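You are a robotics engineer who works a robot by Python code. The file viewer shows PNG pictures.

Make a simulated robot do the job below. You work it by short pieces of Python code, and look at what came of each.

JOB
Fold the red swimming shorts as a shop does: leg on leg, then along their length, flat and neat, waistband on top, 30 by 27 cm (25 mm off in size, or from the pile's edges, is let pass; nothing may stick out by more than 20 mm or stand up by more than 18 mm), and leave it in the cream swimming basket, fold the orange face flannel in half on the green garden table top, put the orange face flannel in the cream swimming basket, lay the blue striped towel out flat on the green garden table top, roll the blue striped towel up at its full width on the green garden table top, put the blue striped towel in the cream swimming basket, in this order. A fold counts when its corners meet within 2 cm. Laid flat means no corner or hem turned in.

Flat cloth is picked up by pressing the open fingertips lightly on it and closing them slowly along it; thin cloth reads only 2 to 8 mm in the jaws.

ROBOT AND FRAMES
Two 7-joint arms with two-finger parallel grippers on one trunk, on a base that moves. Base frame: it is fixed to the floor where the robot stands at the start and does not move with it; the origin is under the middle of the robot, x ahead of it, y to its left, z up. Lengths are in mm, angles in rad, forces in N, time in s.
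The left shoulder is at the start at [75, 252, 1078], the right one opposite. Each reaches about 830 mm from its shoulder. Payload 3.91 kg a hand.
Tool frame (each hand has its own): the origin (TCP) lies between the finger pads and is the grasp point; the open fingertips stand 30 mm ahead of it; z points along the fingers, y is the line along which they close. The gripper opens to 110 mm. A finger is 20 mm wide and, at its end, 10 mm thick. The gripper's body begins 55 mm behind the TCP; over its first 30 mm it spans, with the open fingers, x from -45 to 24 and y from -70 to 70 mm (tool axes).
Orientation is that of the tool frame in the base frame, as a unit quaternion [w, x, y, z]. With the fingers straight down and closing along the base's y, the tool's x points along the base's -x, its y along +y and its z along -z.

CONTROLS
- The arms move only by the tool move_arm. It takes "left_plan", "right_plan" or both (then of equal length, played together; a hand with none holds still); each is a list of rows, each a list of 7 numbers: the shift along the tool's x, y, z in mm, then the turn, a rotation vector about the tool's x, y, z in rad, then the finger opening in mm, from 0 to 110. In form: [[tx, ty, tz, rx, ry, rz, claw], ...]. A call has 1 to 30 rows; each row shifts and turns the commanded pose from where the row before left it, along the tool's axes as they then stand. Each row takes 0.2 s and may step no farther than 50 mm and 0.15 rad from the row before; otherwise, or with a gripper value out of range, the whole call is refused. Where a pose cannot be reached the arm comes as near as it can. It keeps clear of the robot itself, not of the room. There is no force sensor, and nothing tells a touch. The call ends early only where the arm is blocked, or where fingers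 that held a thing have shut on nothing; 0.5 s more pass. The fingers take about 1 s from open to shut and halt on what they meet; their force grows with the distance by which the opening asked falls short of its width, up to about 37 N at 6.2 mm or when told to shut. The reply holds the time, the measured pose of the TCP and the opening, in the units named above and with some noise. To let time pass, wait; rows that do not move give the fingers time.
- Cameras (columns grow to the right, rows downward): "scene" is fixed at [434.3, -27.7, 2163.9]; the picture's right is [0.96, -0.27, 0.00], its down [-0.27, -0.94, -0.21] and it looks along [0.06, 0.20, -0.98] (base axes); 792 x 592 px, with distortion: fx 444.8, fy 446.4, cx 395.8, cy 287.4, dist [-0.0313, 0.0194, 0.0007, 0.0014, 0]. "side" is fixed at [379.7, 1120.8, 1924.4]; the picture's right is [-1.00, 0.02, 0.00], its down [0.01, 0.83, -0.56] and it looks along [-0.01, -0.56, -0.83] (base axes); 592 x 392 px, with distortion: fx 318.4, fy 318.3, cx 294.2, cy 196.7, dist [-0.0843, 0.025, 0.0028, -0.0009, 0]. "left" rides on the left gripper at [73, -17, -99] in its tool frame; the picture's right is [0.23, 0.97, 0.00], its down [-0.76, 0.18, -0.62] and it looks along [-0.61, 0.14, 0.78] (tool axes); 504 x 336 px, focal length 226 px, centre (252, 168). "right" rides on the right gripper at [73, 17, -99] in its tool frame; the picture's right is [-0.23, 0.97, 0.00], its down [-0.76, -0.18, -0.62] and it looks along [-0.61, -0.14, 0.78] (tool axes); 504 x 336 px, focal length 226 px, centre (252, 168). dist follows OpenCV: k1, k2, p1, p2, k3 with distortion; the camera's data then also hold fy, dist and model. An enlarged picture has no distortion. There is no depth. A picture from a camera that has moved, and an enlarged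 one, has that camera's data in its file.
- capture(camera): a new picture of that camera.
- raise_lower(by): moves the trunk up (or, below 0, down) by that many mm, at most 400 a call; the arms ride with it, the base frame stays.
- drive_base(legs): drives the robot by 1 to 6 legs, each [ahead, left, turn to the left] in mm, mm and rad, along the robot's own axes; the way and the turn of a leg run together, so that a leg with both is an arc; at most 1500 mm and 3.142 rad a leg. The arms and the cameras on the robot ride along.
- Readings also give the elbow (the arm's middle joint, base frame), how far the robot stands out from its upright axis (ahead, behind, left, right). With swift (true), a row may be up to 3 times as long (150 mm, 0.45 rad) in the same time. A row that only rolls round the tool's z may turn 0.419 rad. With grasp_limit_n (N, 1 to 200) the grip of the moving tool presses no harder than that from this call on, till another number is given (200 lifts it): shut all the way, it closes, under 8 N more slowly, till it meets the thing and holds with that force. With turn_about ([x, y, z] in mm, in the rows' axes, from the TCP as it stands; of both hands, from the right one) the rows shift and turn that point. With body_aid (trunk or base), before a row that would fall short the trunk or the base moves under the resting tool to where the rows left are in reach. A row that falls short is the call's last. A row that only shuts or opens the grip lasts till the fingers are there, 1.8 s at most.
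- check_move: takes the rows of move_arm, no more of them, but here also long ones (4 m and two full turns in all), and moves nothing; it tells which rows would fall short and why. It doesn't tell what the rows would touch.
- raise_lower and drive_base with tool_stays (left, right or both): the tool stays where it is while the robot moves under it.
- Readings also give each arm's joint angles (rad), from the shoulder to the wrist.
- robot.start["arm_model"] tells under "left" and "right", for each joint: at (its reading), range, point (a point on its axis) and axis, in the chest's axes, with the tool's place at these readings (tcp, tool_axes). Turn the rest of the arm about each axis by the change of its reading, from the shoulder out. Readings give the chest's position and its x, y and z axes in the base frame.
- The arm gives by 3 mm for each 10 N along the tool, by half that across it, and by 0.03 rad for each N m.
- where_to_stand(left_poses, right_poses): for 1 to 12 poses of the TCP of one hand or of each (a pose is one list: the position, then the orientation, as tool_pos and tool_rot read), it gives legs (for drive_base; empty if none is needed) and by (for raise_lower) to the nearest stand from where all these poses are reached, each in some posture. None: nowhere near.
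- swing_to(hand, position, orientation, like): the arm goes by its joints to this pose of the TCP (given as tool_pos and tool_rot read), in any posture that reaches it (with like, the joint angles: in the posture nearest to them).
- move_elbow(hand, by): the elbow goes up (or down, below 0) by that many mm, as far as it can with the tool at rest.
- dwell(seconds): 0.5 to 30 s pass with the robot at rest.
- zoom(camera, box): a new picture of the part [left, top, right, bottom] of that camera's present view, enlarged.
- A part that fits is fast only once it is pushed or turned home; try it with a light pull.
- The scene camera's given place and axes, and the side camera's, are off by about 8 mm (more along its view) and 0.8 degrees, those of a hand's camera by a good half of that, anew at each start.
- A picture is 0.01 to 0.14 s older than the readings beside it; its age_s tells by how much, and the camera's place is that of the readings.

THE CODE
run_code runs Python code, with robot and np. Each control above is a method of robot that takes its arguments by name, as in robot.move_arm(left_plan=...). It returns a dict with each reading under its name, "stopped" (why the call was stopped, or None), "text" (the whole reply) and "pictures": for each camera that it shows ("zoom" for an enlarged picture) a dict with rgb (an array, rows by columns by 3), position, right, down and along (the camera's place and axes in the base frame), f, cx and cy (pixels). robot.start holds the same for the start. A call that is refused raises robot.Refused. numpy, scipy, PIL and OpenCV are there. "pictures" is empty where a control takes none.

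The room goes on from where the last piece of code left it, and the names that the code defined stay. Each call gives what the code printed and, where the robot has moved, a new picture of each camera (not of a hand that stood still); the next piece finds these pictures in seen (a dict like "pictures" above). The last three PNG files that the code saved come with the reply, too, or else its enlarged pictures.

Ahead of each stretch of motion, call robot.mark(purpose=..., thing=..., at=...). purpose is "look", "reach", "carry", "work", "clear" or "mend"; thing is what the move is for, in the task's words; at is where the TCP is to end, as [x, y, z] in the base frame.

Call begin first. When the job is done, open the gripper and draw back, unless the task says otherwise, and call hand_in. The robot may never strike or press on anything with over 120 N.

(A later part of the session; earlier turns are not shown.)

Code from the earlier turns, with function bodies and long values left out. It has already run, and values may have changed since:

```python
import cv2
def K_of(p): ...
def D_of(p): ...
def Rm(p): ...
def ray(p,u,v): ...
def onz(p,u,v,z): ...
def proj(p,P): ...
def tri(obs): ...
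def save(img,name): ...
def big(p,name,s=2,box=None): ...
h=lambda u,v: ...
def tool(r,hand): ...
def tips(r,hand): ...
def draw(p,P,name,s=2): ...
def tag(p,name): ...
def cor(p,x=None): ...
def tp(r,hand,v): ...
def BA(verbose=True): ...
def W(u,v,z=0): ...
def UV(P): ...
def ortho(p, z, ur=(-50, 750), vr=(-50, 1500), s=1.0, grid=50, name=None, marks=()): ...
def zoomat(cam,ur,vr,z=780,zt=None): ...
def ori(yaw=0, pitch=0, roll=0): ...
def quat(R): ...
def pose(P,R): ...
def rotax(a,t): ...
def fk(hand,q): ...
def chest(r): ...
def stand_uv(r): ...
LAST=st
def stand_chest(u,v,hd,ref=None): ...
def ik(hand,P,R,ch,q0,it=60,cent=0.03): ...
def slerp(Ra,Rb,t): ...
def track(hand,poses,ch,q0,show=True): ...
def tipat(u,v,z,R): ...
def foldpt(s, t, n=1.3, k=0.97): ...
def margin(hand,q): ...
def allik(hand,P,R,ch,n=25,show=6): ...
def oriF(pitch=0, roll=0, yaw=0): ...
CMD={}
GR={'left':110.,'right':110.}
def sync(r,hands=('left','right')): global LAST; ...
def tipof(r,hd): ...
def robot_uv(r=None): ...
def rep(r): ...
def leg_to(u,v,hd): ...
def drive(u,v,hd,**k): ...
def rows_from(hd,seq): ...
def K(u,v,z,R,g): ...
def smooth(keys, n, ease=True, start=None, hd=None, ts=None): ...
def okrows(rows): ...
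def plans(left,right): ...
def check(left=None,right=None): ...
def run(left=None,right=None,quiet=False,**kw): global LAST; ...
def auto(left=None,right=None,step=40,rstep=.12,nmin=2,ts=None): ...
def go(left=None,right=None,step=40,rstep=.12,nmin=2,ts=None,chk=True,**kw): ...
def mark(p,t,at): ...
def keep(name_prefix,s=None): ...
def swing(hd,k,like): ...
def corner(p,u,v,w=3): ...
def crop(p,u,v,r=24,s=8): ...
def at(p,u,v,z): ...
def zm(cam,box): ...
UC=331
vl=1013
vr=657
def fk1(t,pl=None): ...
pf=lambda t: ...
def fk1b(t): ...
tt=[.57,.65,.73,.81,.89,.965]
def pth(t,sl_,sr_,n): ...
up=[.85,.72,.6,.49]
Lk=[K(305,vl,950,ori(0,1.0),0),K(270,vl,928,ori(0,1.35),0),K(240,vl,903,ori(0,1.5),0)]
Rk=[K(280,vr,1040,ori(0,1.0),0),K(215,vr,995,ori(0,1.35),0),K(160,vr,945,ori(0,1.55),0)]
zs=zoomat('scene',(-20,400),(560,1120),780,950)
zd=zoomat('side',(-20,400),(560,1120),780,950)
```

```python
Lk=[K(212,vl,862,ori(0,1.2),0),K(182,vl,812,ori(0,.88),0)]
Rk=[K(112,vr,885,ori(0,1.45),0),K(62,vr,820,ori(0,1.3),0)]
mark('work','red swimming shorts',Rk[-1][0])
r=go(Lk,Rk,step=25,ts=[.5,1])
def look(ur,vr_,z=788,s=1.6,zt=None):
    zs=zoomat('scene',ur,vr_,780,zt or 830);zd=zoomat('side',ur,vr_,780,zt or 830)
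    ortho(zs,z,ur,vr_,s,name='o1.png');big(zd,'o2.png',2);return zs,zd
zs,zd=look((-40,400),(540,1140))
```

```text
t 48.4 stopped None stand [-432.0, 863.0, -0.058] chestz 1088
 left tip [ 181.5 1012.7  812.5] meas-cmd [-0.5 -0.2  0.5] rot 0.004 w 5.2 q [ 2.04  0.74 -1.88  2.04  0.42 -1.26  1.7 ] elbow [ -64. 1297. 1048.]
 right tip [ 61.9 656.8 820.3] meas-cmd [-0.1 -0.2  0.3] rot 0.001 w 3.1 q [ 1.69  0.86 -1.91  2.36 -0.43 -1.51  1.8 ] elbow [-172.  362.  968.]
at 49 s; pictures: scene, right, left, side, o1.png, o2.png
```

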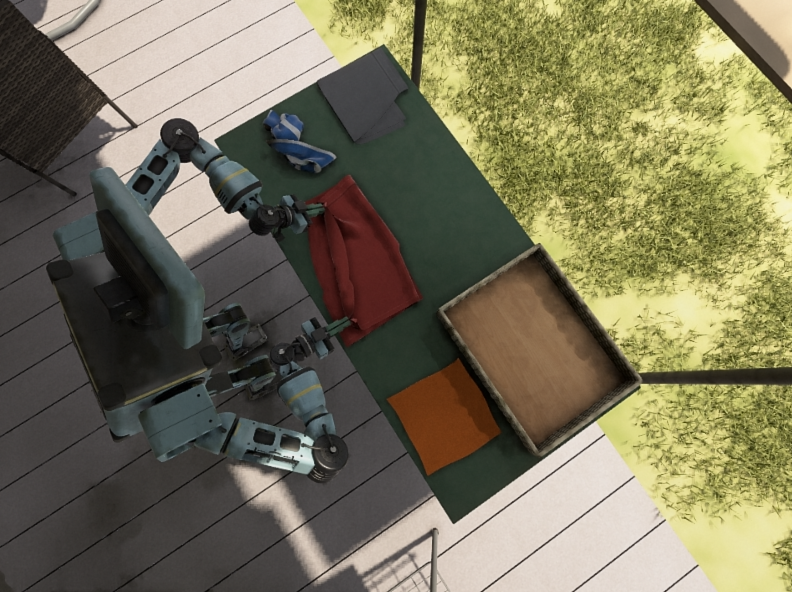

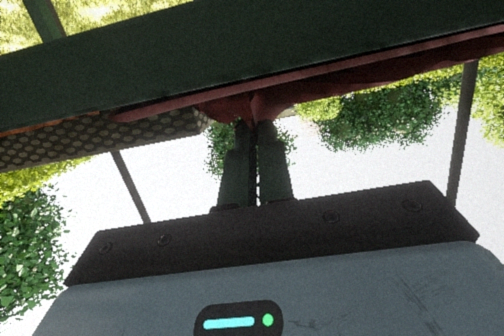

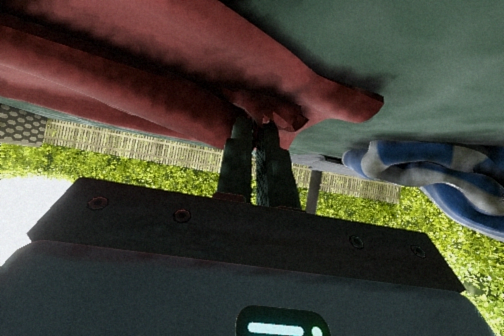

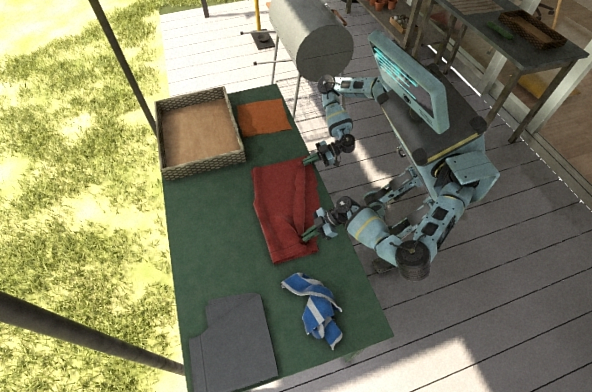

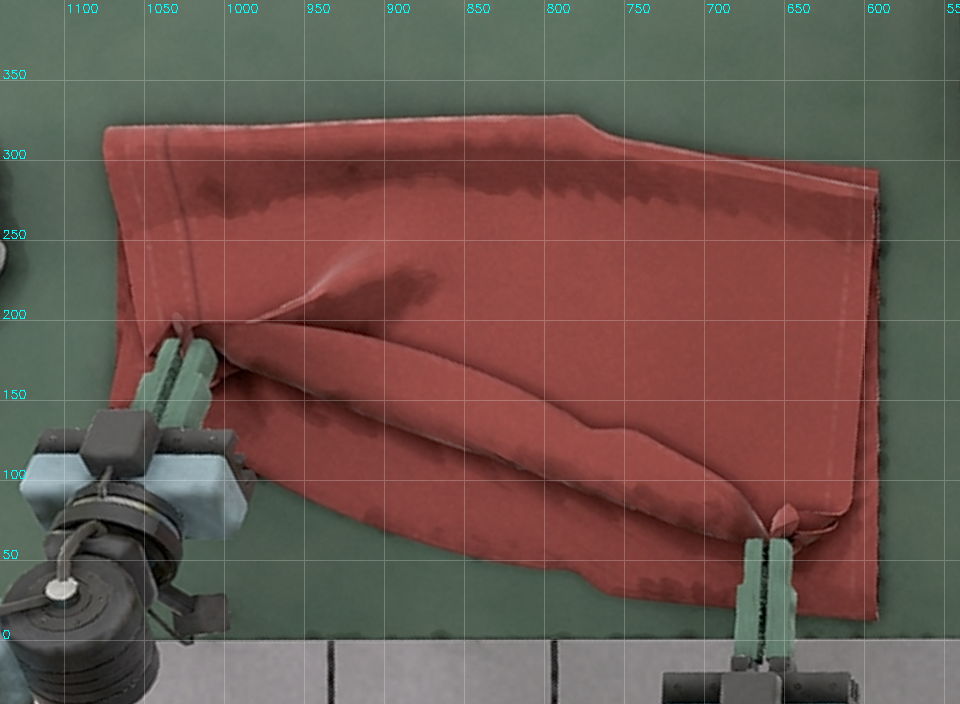

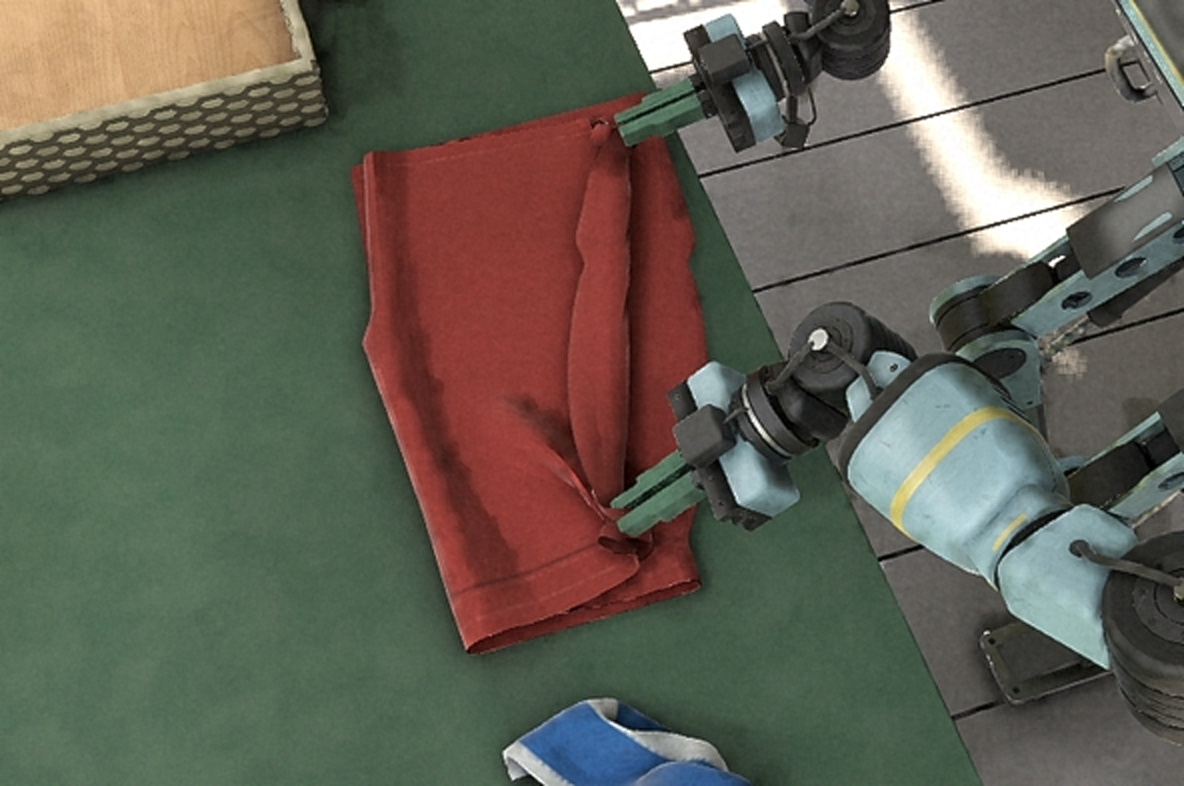

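```python
mark('clear','red swimming shorts',W(-10,vr,890))
a1=ori(0,.88);a2=ori(0,1.3)
Ls=[K(182,vl,812,a1,15),K(181,vl+3,812,a1,28),K(180,vl+6,812,a1,40)]
Rs=[K(62,vr,820,a2,15),K(61,vr-3,820,a2,28),K(60,vr-6,820,a2,40)]
Ls+=smooth([K(140,vl+8,825,ori(0,.85),50),K(100,vl+10,880,ori(0,.7),50)],7,start=Ls[-1])
Rs+=smooth([K(20,vr-8,828,ori(0,1.2),50),K(0,vr-10,885,ori(0,.9),50)],7,start=Rs[-1])
check(Ls,Rs)
r=run(Ls,Rs)
zs,zd=look((-40,400),(540,1140))
```

```text
right hand would fall short: row 6, 7, 8, 9, 10 (row 6: joint 4 at its end (1 is at the shoulder); short by 9.0 mm and 0.035 rad; the last pose is in reach with the trunk moved by 100.0 mm; with body_aid the robot looks for a place from which the rows are in reach)
t 55.2 stopped None stand [-432.0, 863.0, -0.058] chestz 1088
 left tip [ 137.5 1021.   826.9] meas-cmd [ 34.3  -2.1 -56.1] rot 0.147 w 50.0 q [ 2.05  0.8  -1.86  2.21  0.46 -1.36  1.71] elbow [ -77. 1314. 1053.]
 right tip [ 21.9 648.5 827.1] meas-cmd [ 17.5   1.4 -65.5] rot 0.294 w 50.0 q [ 1.7   0.93 -1.92  2.51 -0.33 -1.56  1.75] elbow [-187.  347.  978.]
at 55 s; pictures: scene, right, left, side, o1.png, o2.png
```

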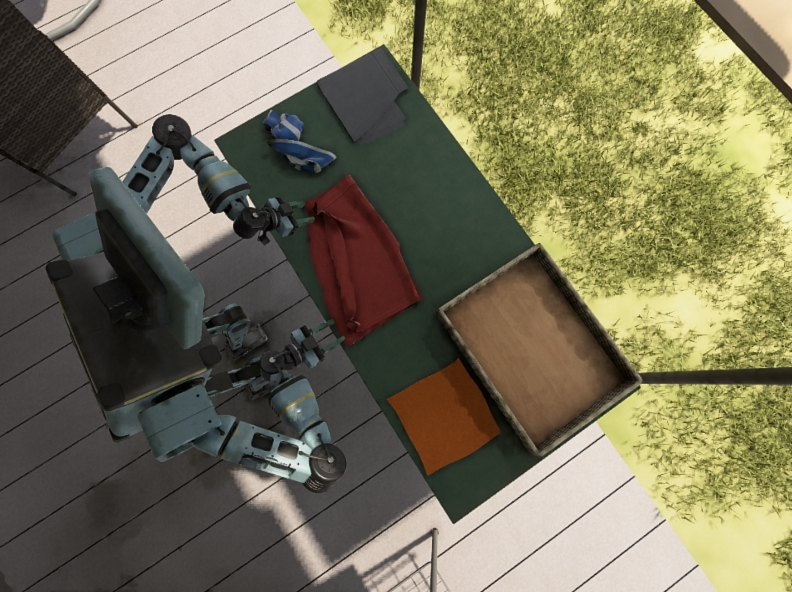

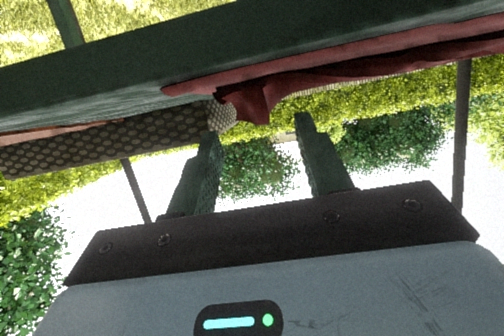

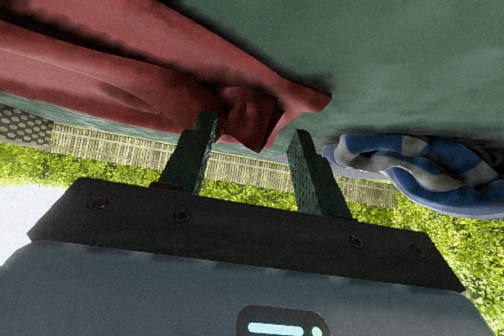

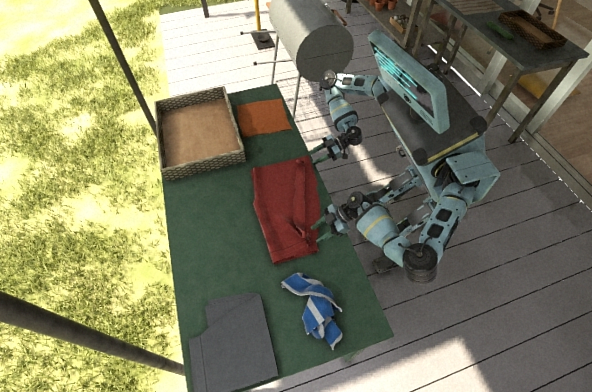

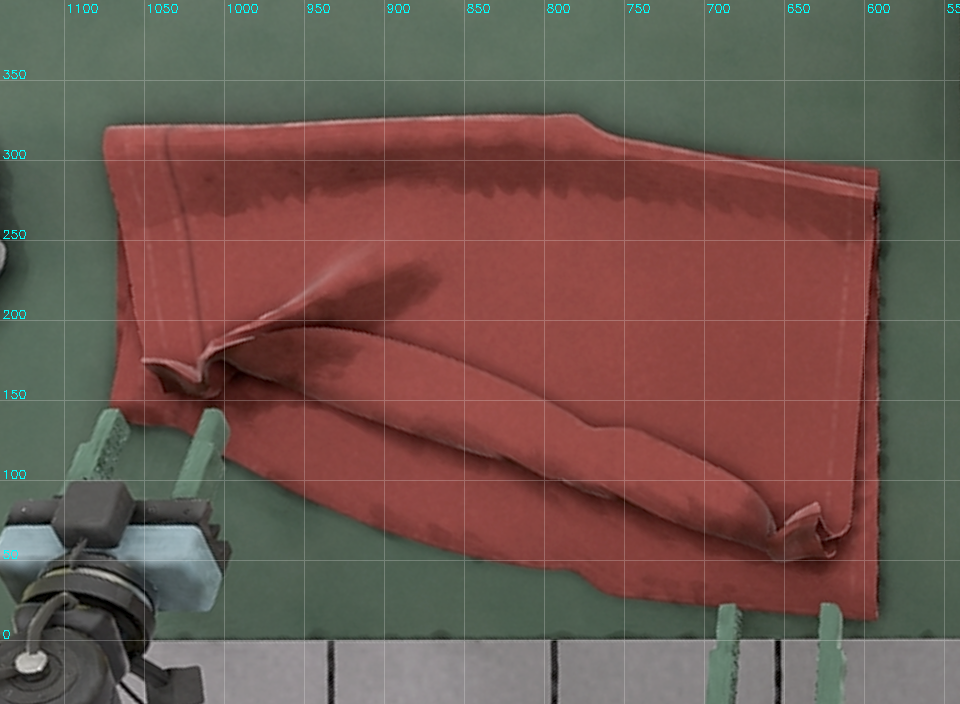

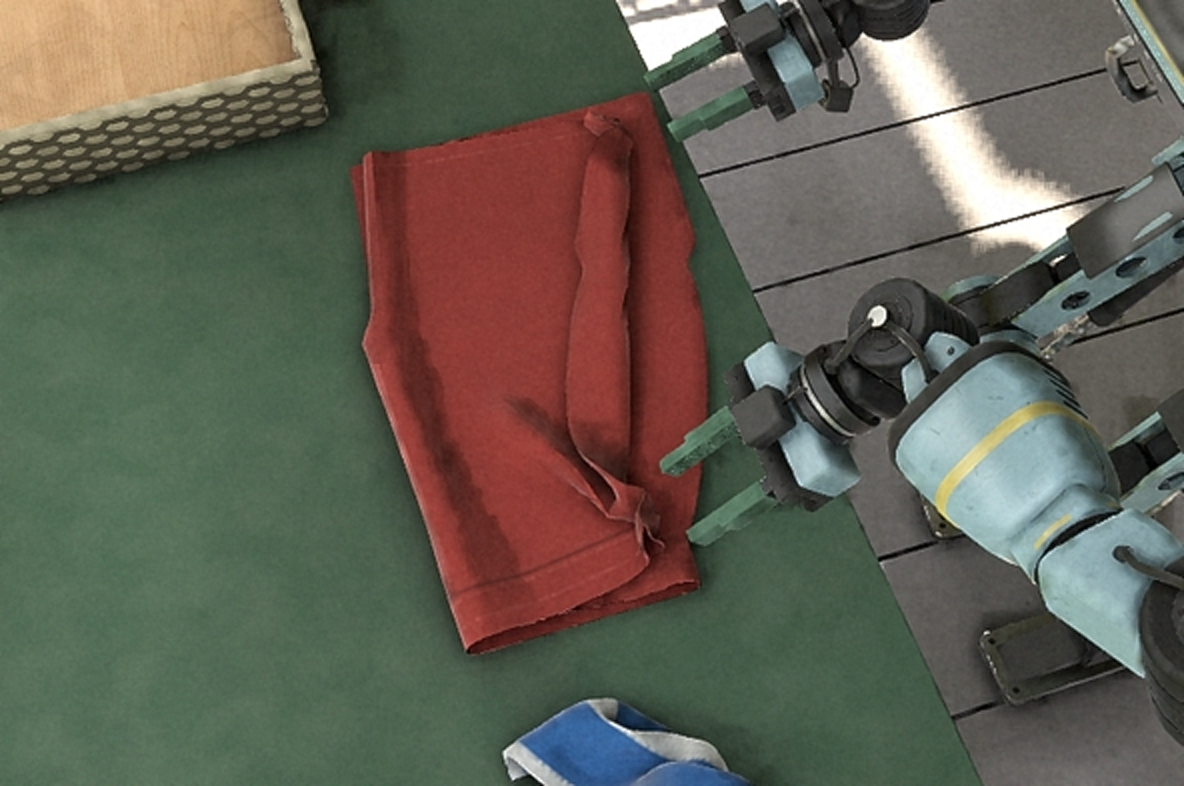

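```python
print(r['text']);sync(r)
S4=keep('')
A1=zoomat('scene',(100,260),(900,1090),780,830);A2=zoomat('side',(100,260),(900,1090),780,830)
A3=zoomat('scene',(0,150),(580,760),780,830);A4=zoomat('side',(0,150),(580,760),780,830)
A5=zm('left',[170,60,350,180]);A6=zm('right',[150,50,330,170])
rs=lambda p,w=792,h=560:cv2.resize((np.clip(p['rgb']/255.,0,1)**.7*255).astype(np.uint8),(w,h),interpolation=cv2.INTER_CUBIC)
save(np.hstack([rs(A1),rs(A2)]),'o1.png');save(np.hstack([rs(A3),rs(A4)]),'o2.png');save(np.hstack([rs(A5),rs(A6)]),'o3.png')
```

```text
t: 55.2
left_tool_pos: [287.3, 552.3, 846.8]
left_tool_rot: [0.406, -0.14, 0.901, 0.064]
left_gripper_width: 50.0
left_joint angles: [2.053, 0.799, -1.862, 2.206, 0.459, -1.365, 1.71]
left_elbow: [16.0, 774.0, 1053.1]
right_tool_pos: [284.6, 160.6, 838.1]
right_tool_rot: [0.555, -0.126, 0.817, 0.089]
right_gripper_width: 50.0
right_joint angles: [1.696, 0.929, -1.915, 2.512, -0.328, -1.559, 1.751]
right_elbow: [203.0, -181.9, 978.0]
right hand out of reach, approached as far as the arm can: row 6 (row 6: joint 4 at its end (1 is at the shoulder); short by 9.0 mm and 0.035 rad)
left joints allow a turn about the tool's z of: [5.236, -2.967]
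right joints allow a turn about the tool's z of: [2.967, -5.236]
trunk travel left (down, up): [-342.0, 173.0]
robot x, y, heading: [-186.8, 236.4, 0.249]
stands out: [560.0, 310.0, 540.0, 570.0]
chest position: [-129.0, 251.8, 1088.5]
chest axes: [[0.8287, 0.2093, -0.519], [-0.2448, 0.9696, 0.0001], [0.5032, 0.127, 0.8548]]
at 55 s; pictures: o1.png, o2.png, o3.png
```

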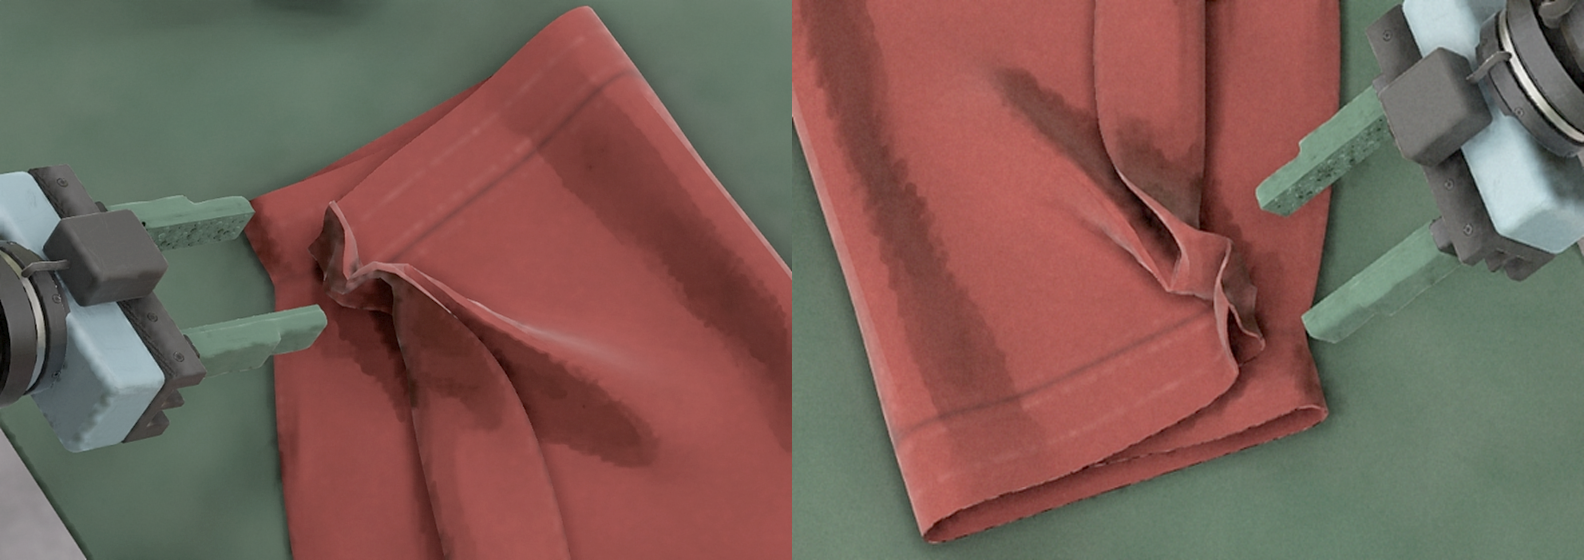

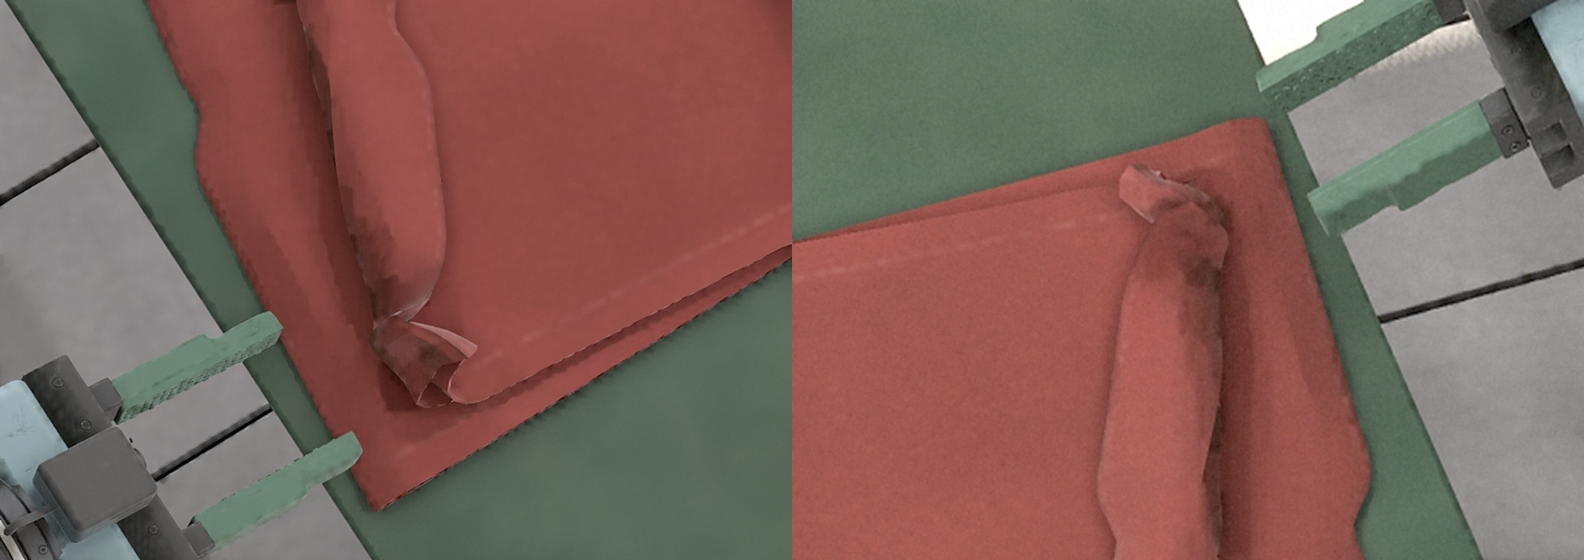

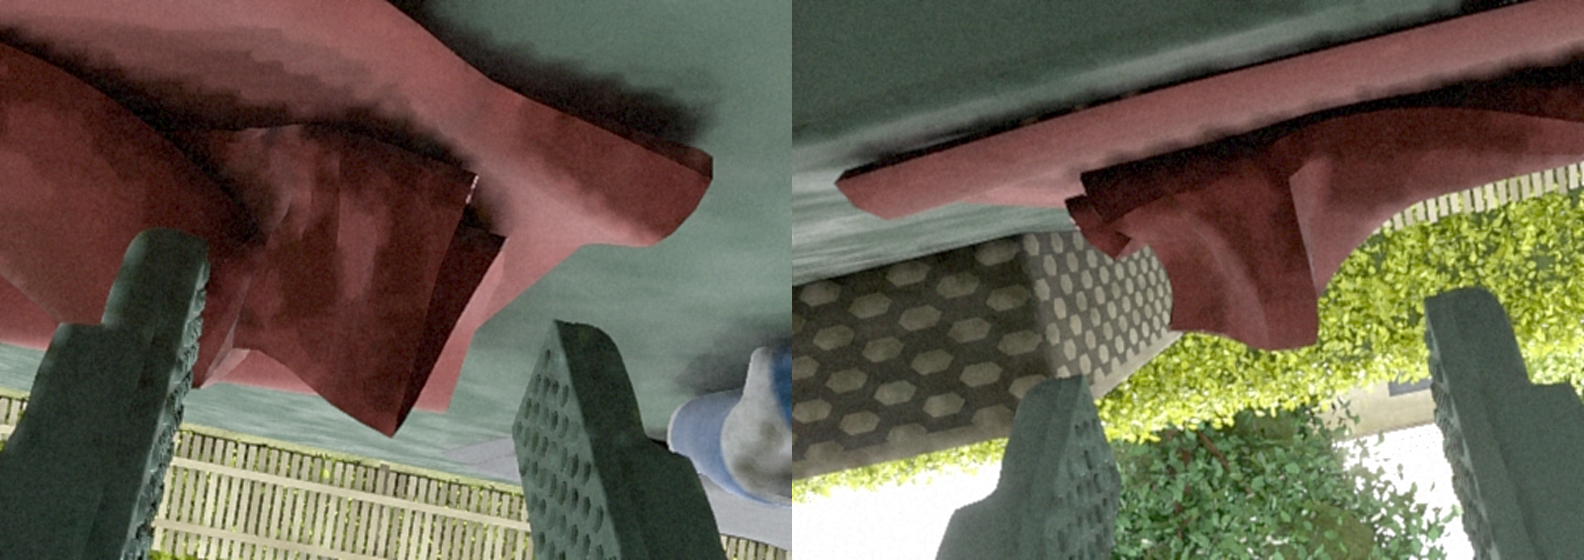

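```python
def run(left=None,right=None,quiet=False,chk=True,**kw):
    global LAST
    k=plans(left,right)
    if not kw.get('swift'):
        for v in k.values(): assert okrows(v),('step',max(np.linalg.norm(r[:3]) for r in v),max(np.linalg.norm(r[3:6]) for r in v))
    if chk:
        c_=robot.check_move(**k)
        if 'every row is in reach' not in c_['text']: print('CHECK:',c_['text']);raise RuntimeError('check')
    r=robot.move_arm(**k,**kw);LAST=r
    for hd,s in(('left',left),('right',right)):
        if s is not None: CMD[hd]=(s[-1][0],s[-1][1]);GR[hd]=s[-1][2]
    if not quiet or r['stopped']: rep(r)
    if r['stopped'] or 'out of reach' in r['text']:
        print(r['text']);sync(r);raise RuntimeError('stopped')
    return r
def go(left=None,right=None,step=40,rstep=.13,nmin=2,ts=None,**kw):
    o=auto(left,right,step,rstep,nmin,ts);n=len(o['left'] or o['right']);assert n<=30,n
    return run(**o,**kw)
RL=ori(0,0);RR=ori(-.2,0)
mark('mend','red swimming shorts',W(175,700,820))
r=go([K(190,1000,865,ori(0,.4),90),K(245,975,830,RL,110),K(245,975,797,RL,110)],[K(90,675,865,ori(-.1,.6),90),K(175,700,830,RR,110),K(175,700,797,RR,110)],ts=[.42,.85,1],step=35)
r=go([K(245,975,789,RL,110)],[K(175,700,787,RR,110)],step=6)
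```

```text
CHECK: right hand would fall short: row 2 (row 2: joint 4 at its end (1 is at the shoulder); short by 13.0 mm and 0.07 rad; another posture of the arm reaches the last pose; with body_aid the robot looks for a place from which the rows are in reach)
Traceback (most recent call last):
  File "code29", line 22, in <module>
    r=go([K(190,1000,865,ori(0,.4),90),K(245,975,830,RL,110),K(245,975,797,RL,110)],[K(90,675,865,ori(-.1,.6),90),K(175,700,830,RR,110),K(175,700,797,RR,110)],ts=[.42,.85,1],step=35)
  File "code29", line 19, in go
    return run(**o,**kw)
  File "code29", line 9, in run
    if 'every row is in reach' not in c_['text']: print('CHECK:',c_['text']);raise RuntimeError('check')
                                                                             ^^^^^^^^^^^^^^^^^^^^^^^^^^^
RuntimeError: check
at 55 s; pictures: scene, side
```

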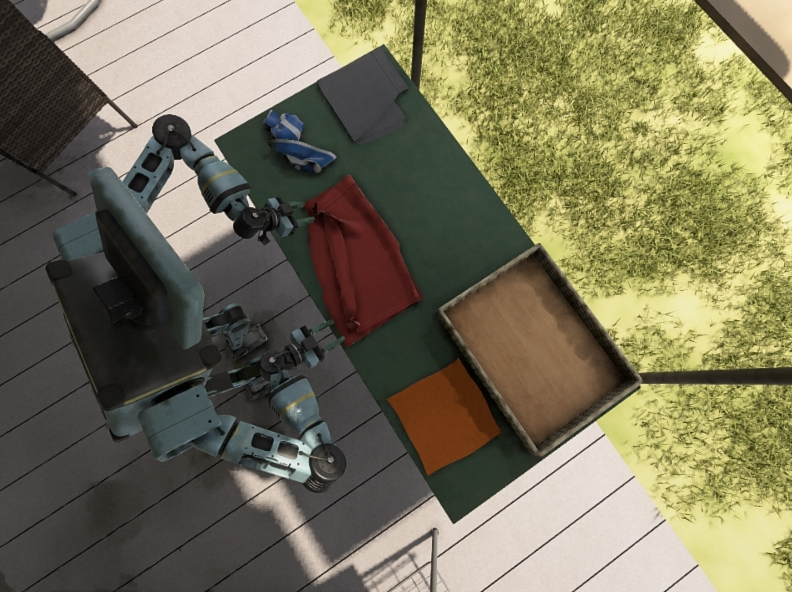

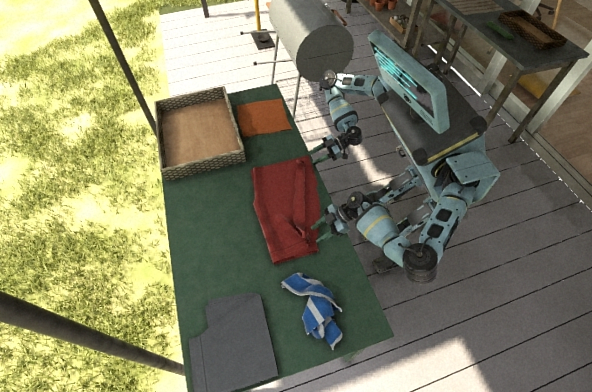

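```python
r=go([K(175,1005,852,ori(0,.6),80),K(240,978,840,ori(0,.1),110),K(245,975,797,RL,110)],[K(100,668,845,ori(-.05,.85),80),K(170,697,838,ori(-.2,.12),110),K(175,700,797,RR,110)],ts=[.28,.8,1],step=35)
r=go([K(245,975,789,RL,110)],[K(175,700,787,RR,110)],step=6)
```

```text
t 58.6 stopped None stand [-432.0, 863.0, -0.058] chestz 1088
 left tip [244.8 975.  796.7] meas-cmd [-0.1  0.  -0.3] rot 0.004 w 108.8 q [ 2.06  0.25 -1.69  0.88  1.62 -1.44  0.69] elbow [  -9. 1145. 1056.]
 right tip [175.2 699.6 796.8] meas-cmd [ 0.4 -0.4 -0.2] rot 0.006 w 109.2 q [ 1.97  0.36 -1.5   1.23  1.43 -1.54  1.01] elbow [ -58.  500. 1031.]
t 59.3 stopped None stand [-433.0, 863.0, -0.058] chestz 1088
 left tip [244.8 974.9 790.5] meas-cmd [-0.1 -0.1  1.5] rot 0.002 w 108.8 q [ 2.05  0.25 -1.69  0.87  1.61 -1.43  0.68] elbow [  -9. 1144. 1052.]
 right tip [175.1 699.7 789.5] meas-cmd [ 0.1 -0.4  2.5] rot 0.002 w 109.2 q [ 1.95  0.36 -1.5   1.23  1.42 -1.53  1.  ] elbow [ -59.  500. 1027.]
at 59 s; pictures: scene, right, left, side
```

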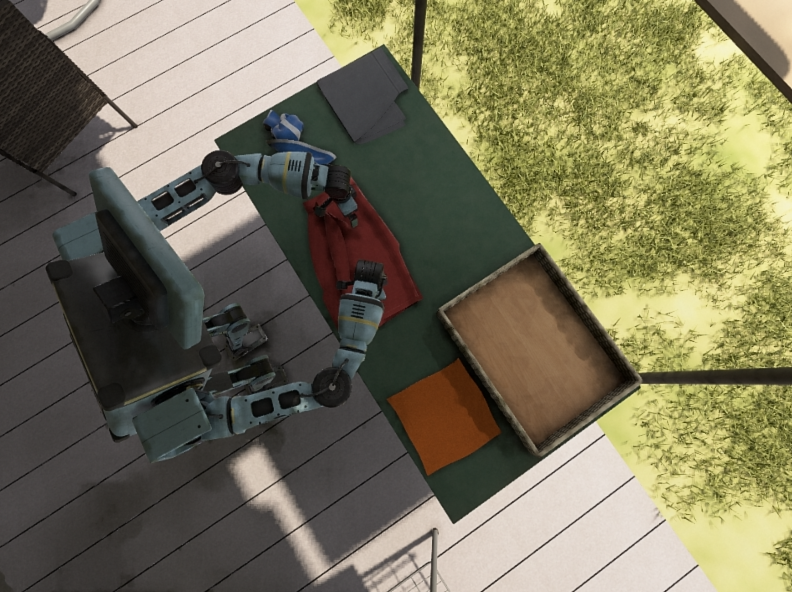

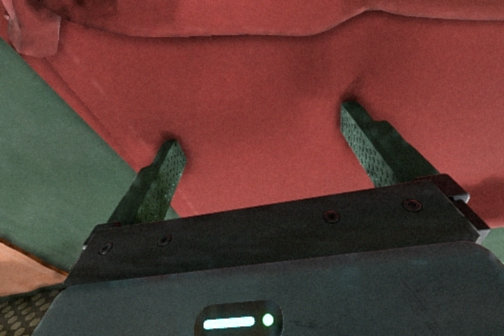

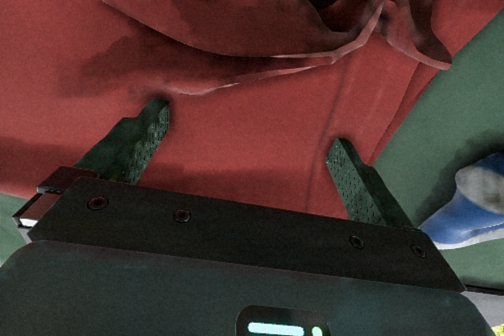

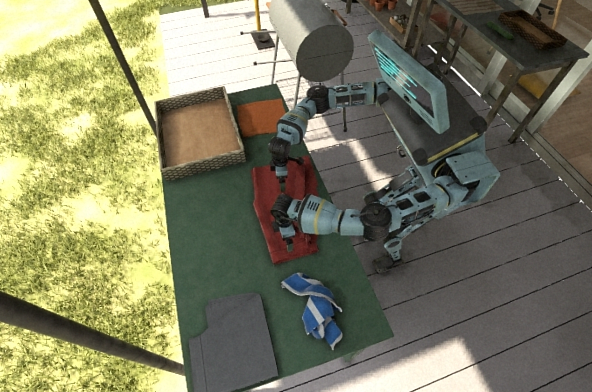

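```python
mark('mend','red swimming shorts',W(60,695,822))
Ls=[K(245,975,792.7,RL,110)];Rs=[K(175,700,791.6,RR,110)]
Ls+=smooth([K(160,978,792.7,RL,110)],9,start=Ls[-1]);Rs+=smooth([K(70,695,791.6,RR,110)],9,start=Rs[-1])
r=run(Ls,Rs)
zs,zd=look((-40,400),(540,1140))
```

```text
t 61.6 stopped None stand [-432.0, 863.0, -0.058] chestz 1089
 left tip [159.5 978.  792.8] meas-cmd [-0.3  0.   0.1] rot 0.006 w 108.8 q [ 2.08  0.48 -1.71  1.43  1.56 -1.42  1.01] elbow [ -25. 1219. 1062.]
 right tip [ 70.6 694.3 791.8] meas-cmd [ 0.5 -0.6  0.2] rot 0.009 w 109.2 q [ 1.92  0.58 -1.51  1.76  1.4  -1.56  1.32] elbow [ -92.  433. 1022.]
at 62 s; pictures: scene, right, left, side, o1.png, o2.png
```

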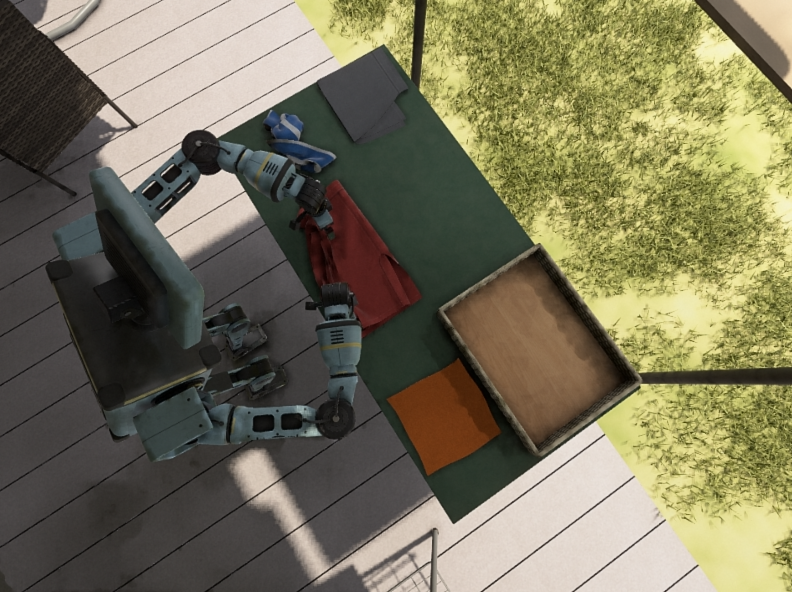

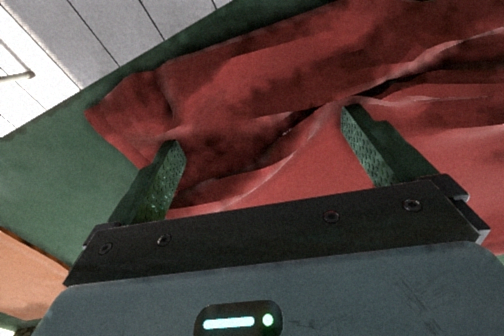

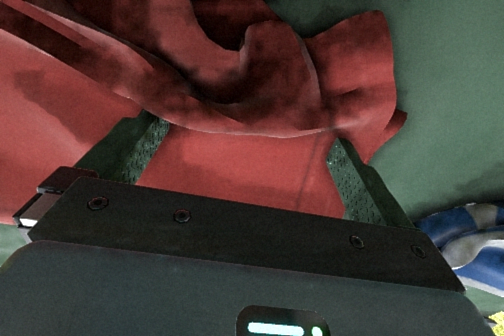

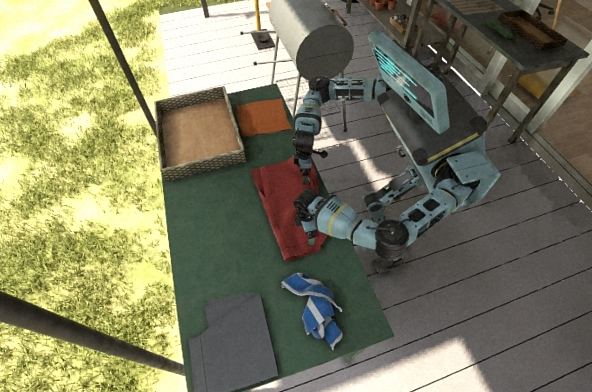

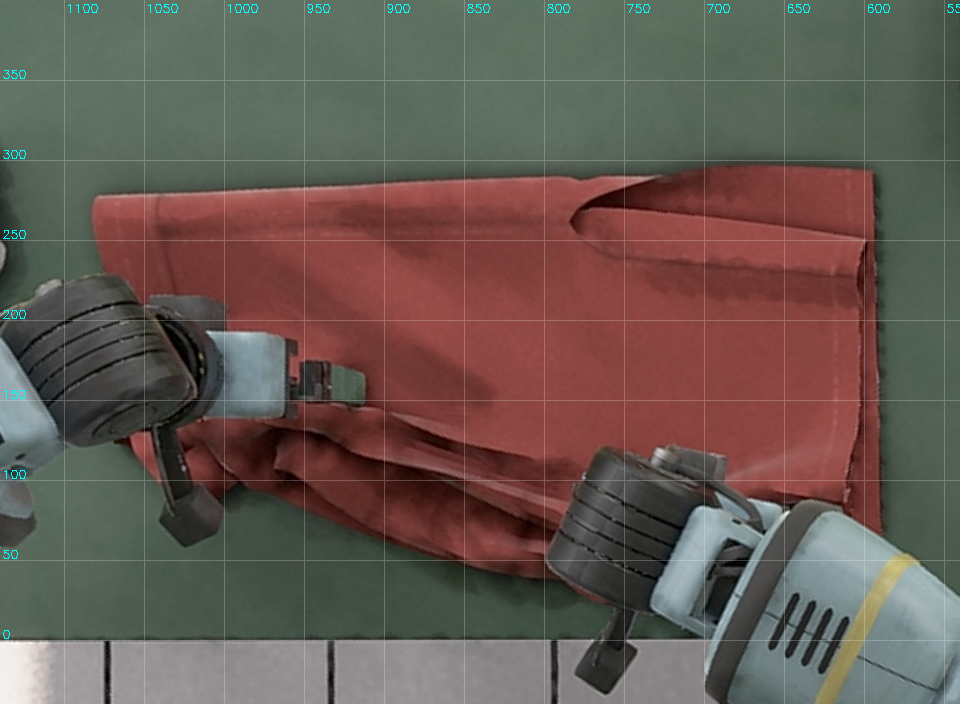

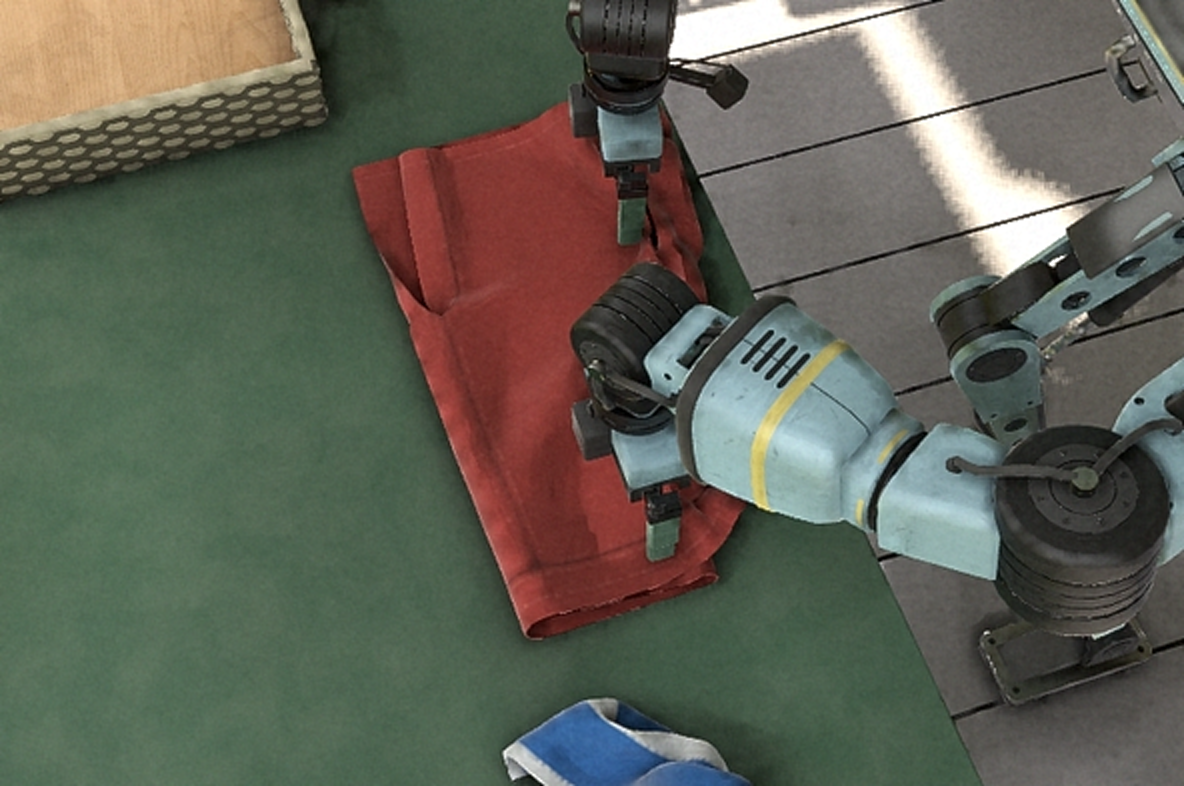

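```python
mark('mend','red swimming shorts',W(205,700,822))
RR=ori(-.1,0)
r=go([K(168,978,830,RL,110),K(205,978,835,RL,110),K(218,978,810,RL,110)],[K(80,696,830,ori(-.18,0),110),K(180,700,835,RR,110),K(200,700,810,RR,110)],ts=[.3,.72,1],step=30)
zs,zd=look((-40,400),(540,1140))
```

```text
t 65.0 stopped None stand [-432.0, 863.0, -0.058] chestz 1088
 left tip [217.9 977.8 809.4] meas-cmd [-0.  -0.2 -0.6] rot 0.004 w 108.8 q [ 2.09  0.35 -1.68  1.1   1.61 -1.45  0.81] elbow [ -14. 1178. 1065.]
 right tip [200.6 699.6 809.9] meas-cmd [ 0.5 -0.2 -0.1] rot 0.009 w 109.2 q [ 1.98  0.29 -1.48  1.08  1.43 -1.56  0.82] elbow [ -51.  522. 1038.]
at 65 s; pictures: scene, right, left, side, o1.png, o2.png
```

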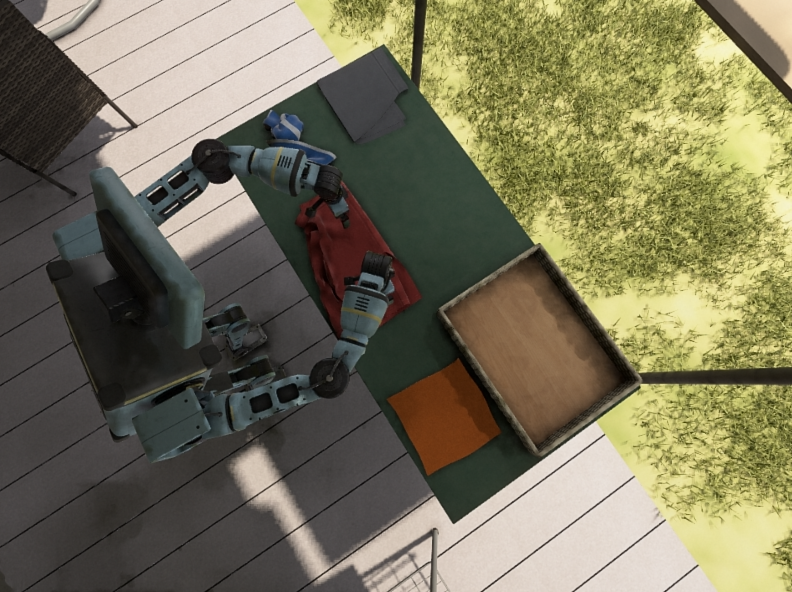

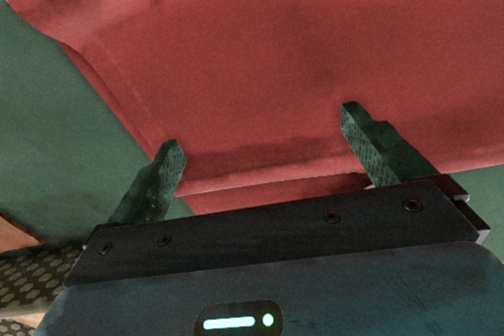

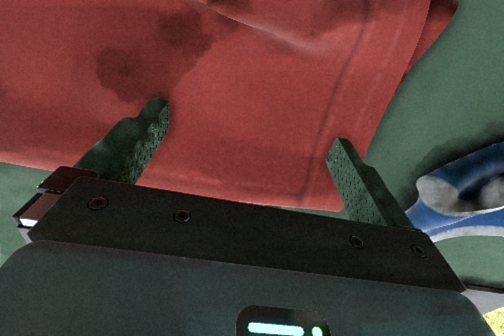

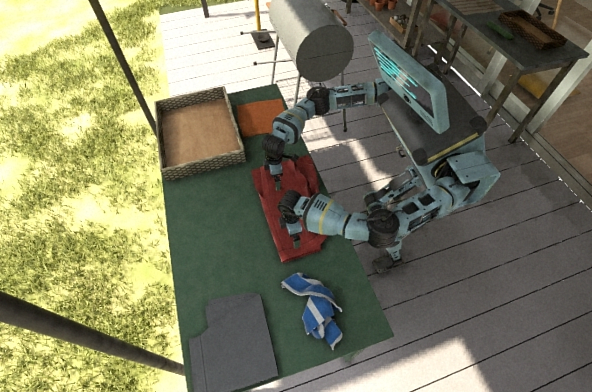

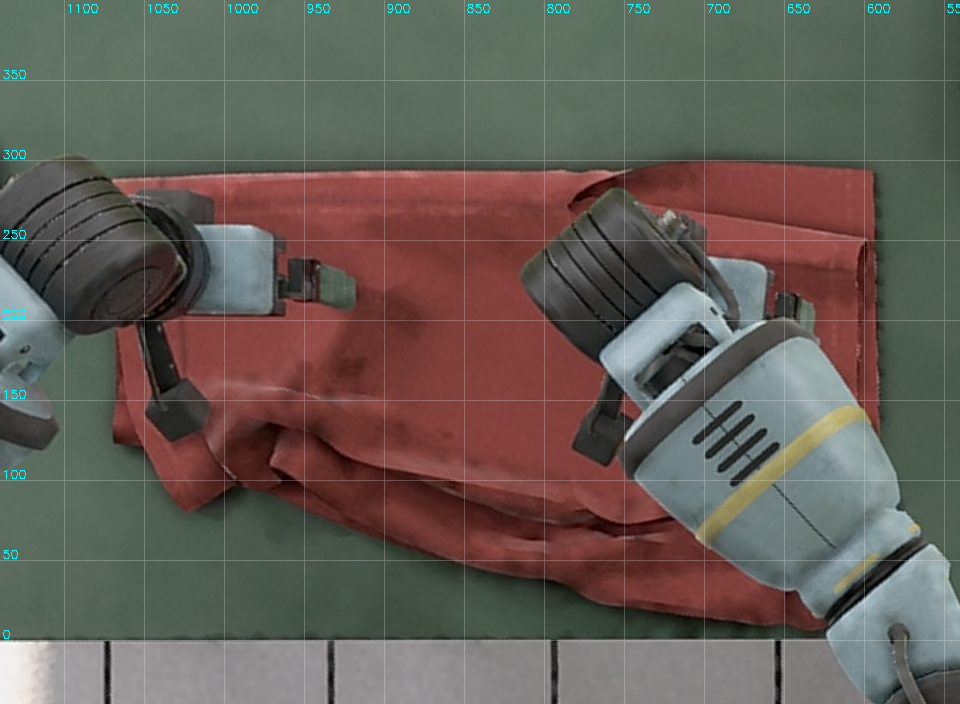

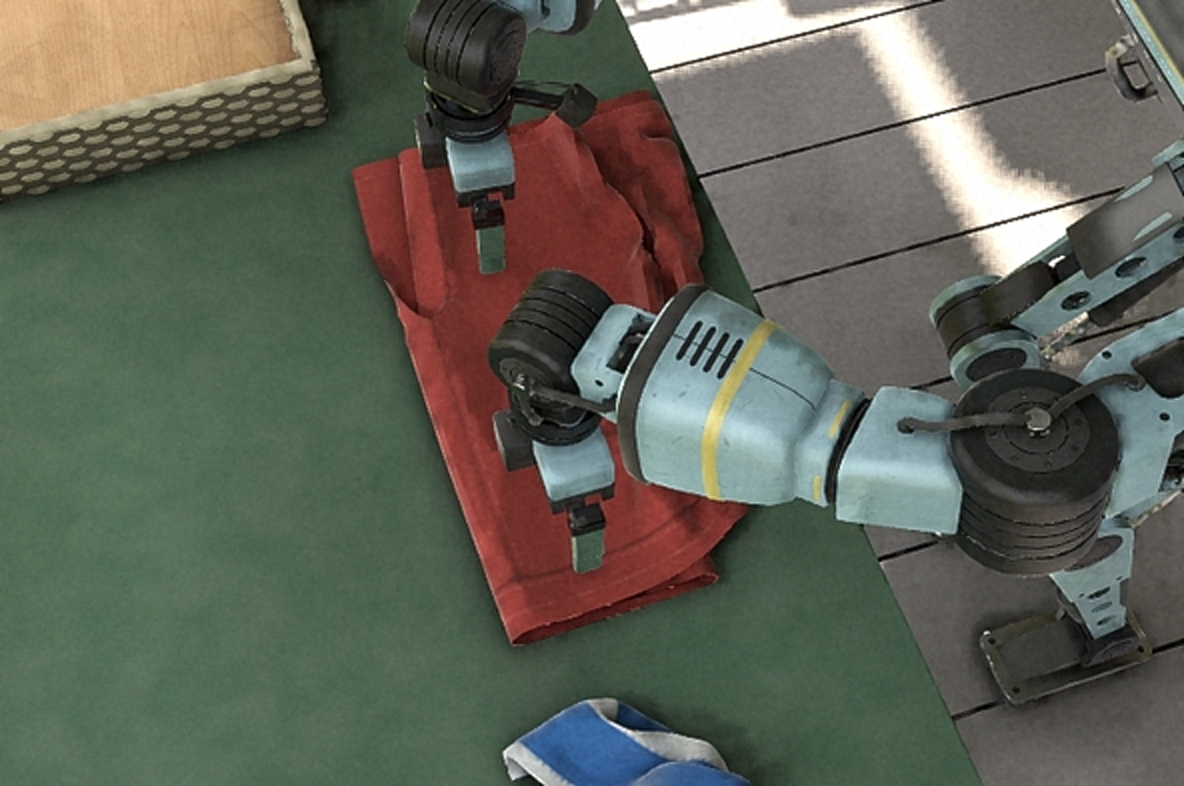

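```python
mark('mend','red swimming shorts',W(245,700,822))
Ls=[K(218,978,799,RL,110),K(218,978,792.2,RL,110)];Rs=[K(200,700,799,RR,110),K(200,700,791.2,RR,110)]
Ls+=smooth([K(263,978,792.2,RL,110)],6,start=Ls[-1]);Rs+=smooth([K(245,700,791.2,RR,110)],6,start=Rs[-1])
r=run(Ls,Rs)
zs,zd=look((-40,400),(540,1140))
```

```text
t 67.2 stopped None stand [-433.0, 863.0, -0.058] chestz 1088
 left tip [261.7 978.  791.9] meas-cmd [-1.2 -0.1 -0.3] rot 0.004 w 108.8 q [ 2.04  0.18 -1.66  0.7   1.6  -1.45  0.58] elbow [  -8. 1121. 1049.]
 right tip [244.8 699.5 791. ] meas-cmd [-0.3 -0.3 -0.2] rot 0.007 w 109.2 q [ 1.97  0.1  -1.46  0.65  1.4  -1.51  0.59] elbow [ -41.  584. 1033.]
at 67 s; pictures: scene, right, left, side, o1.png, o2.png
```

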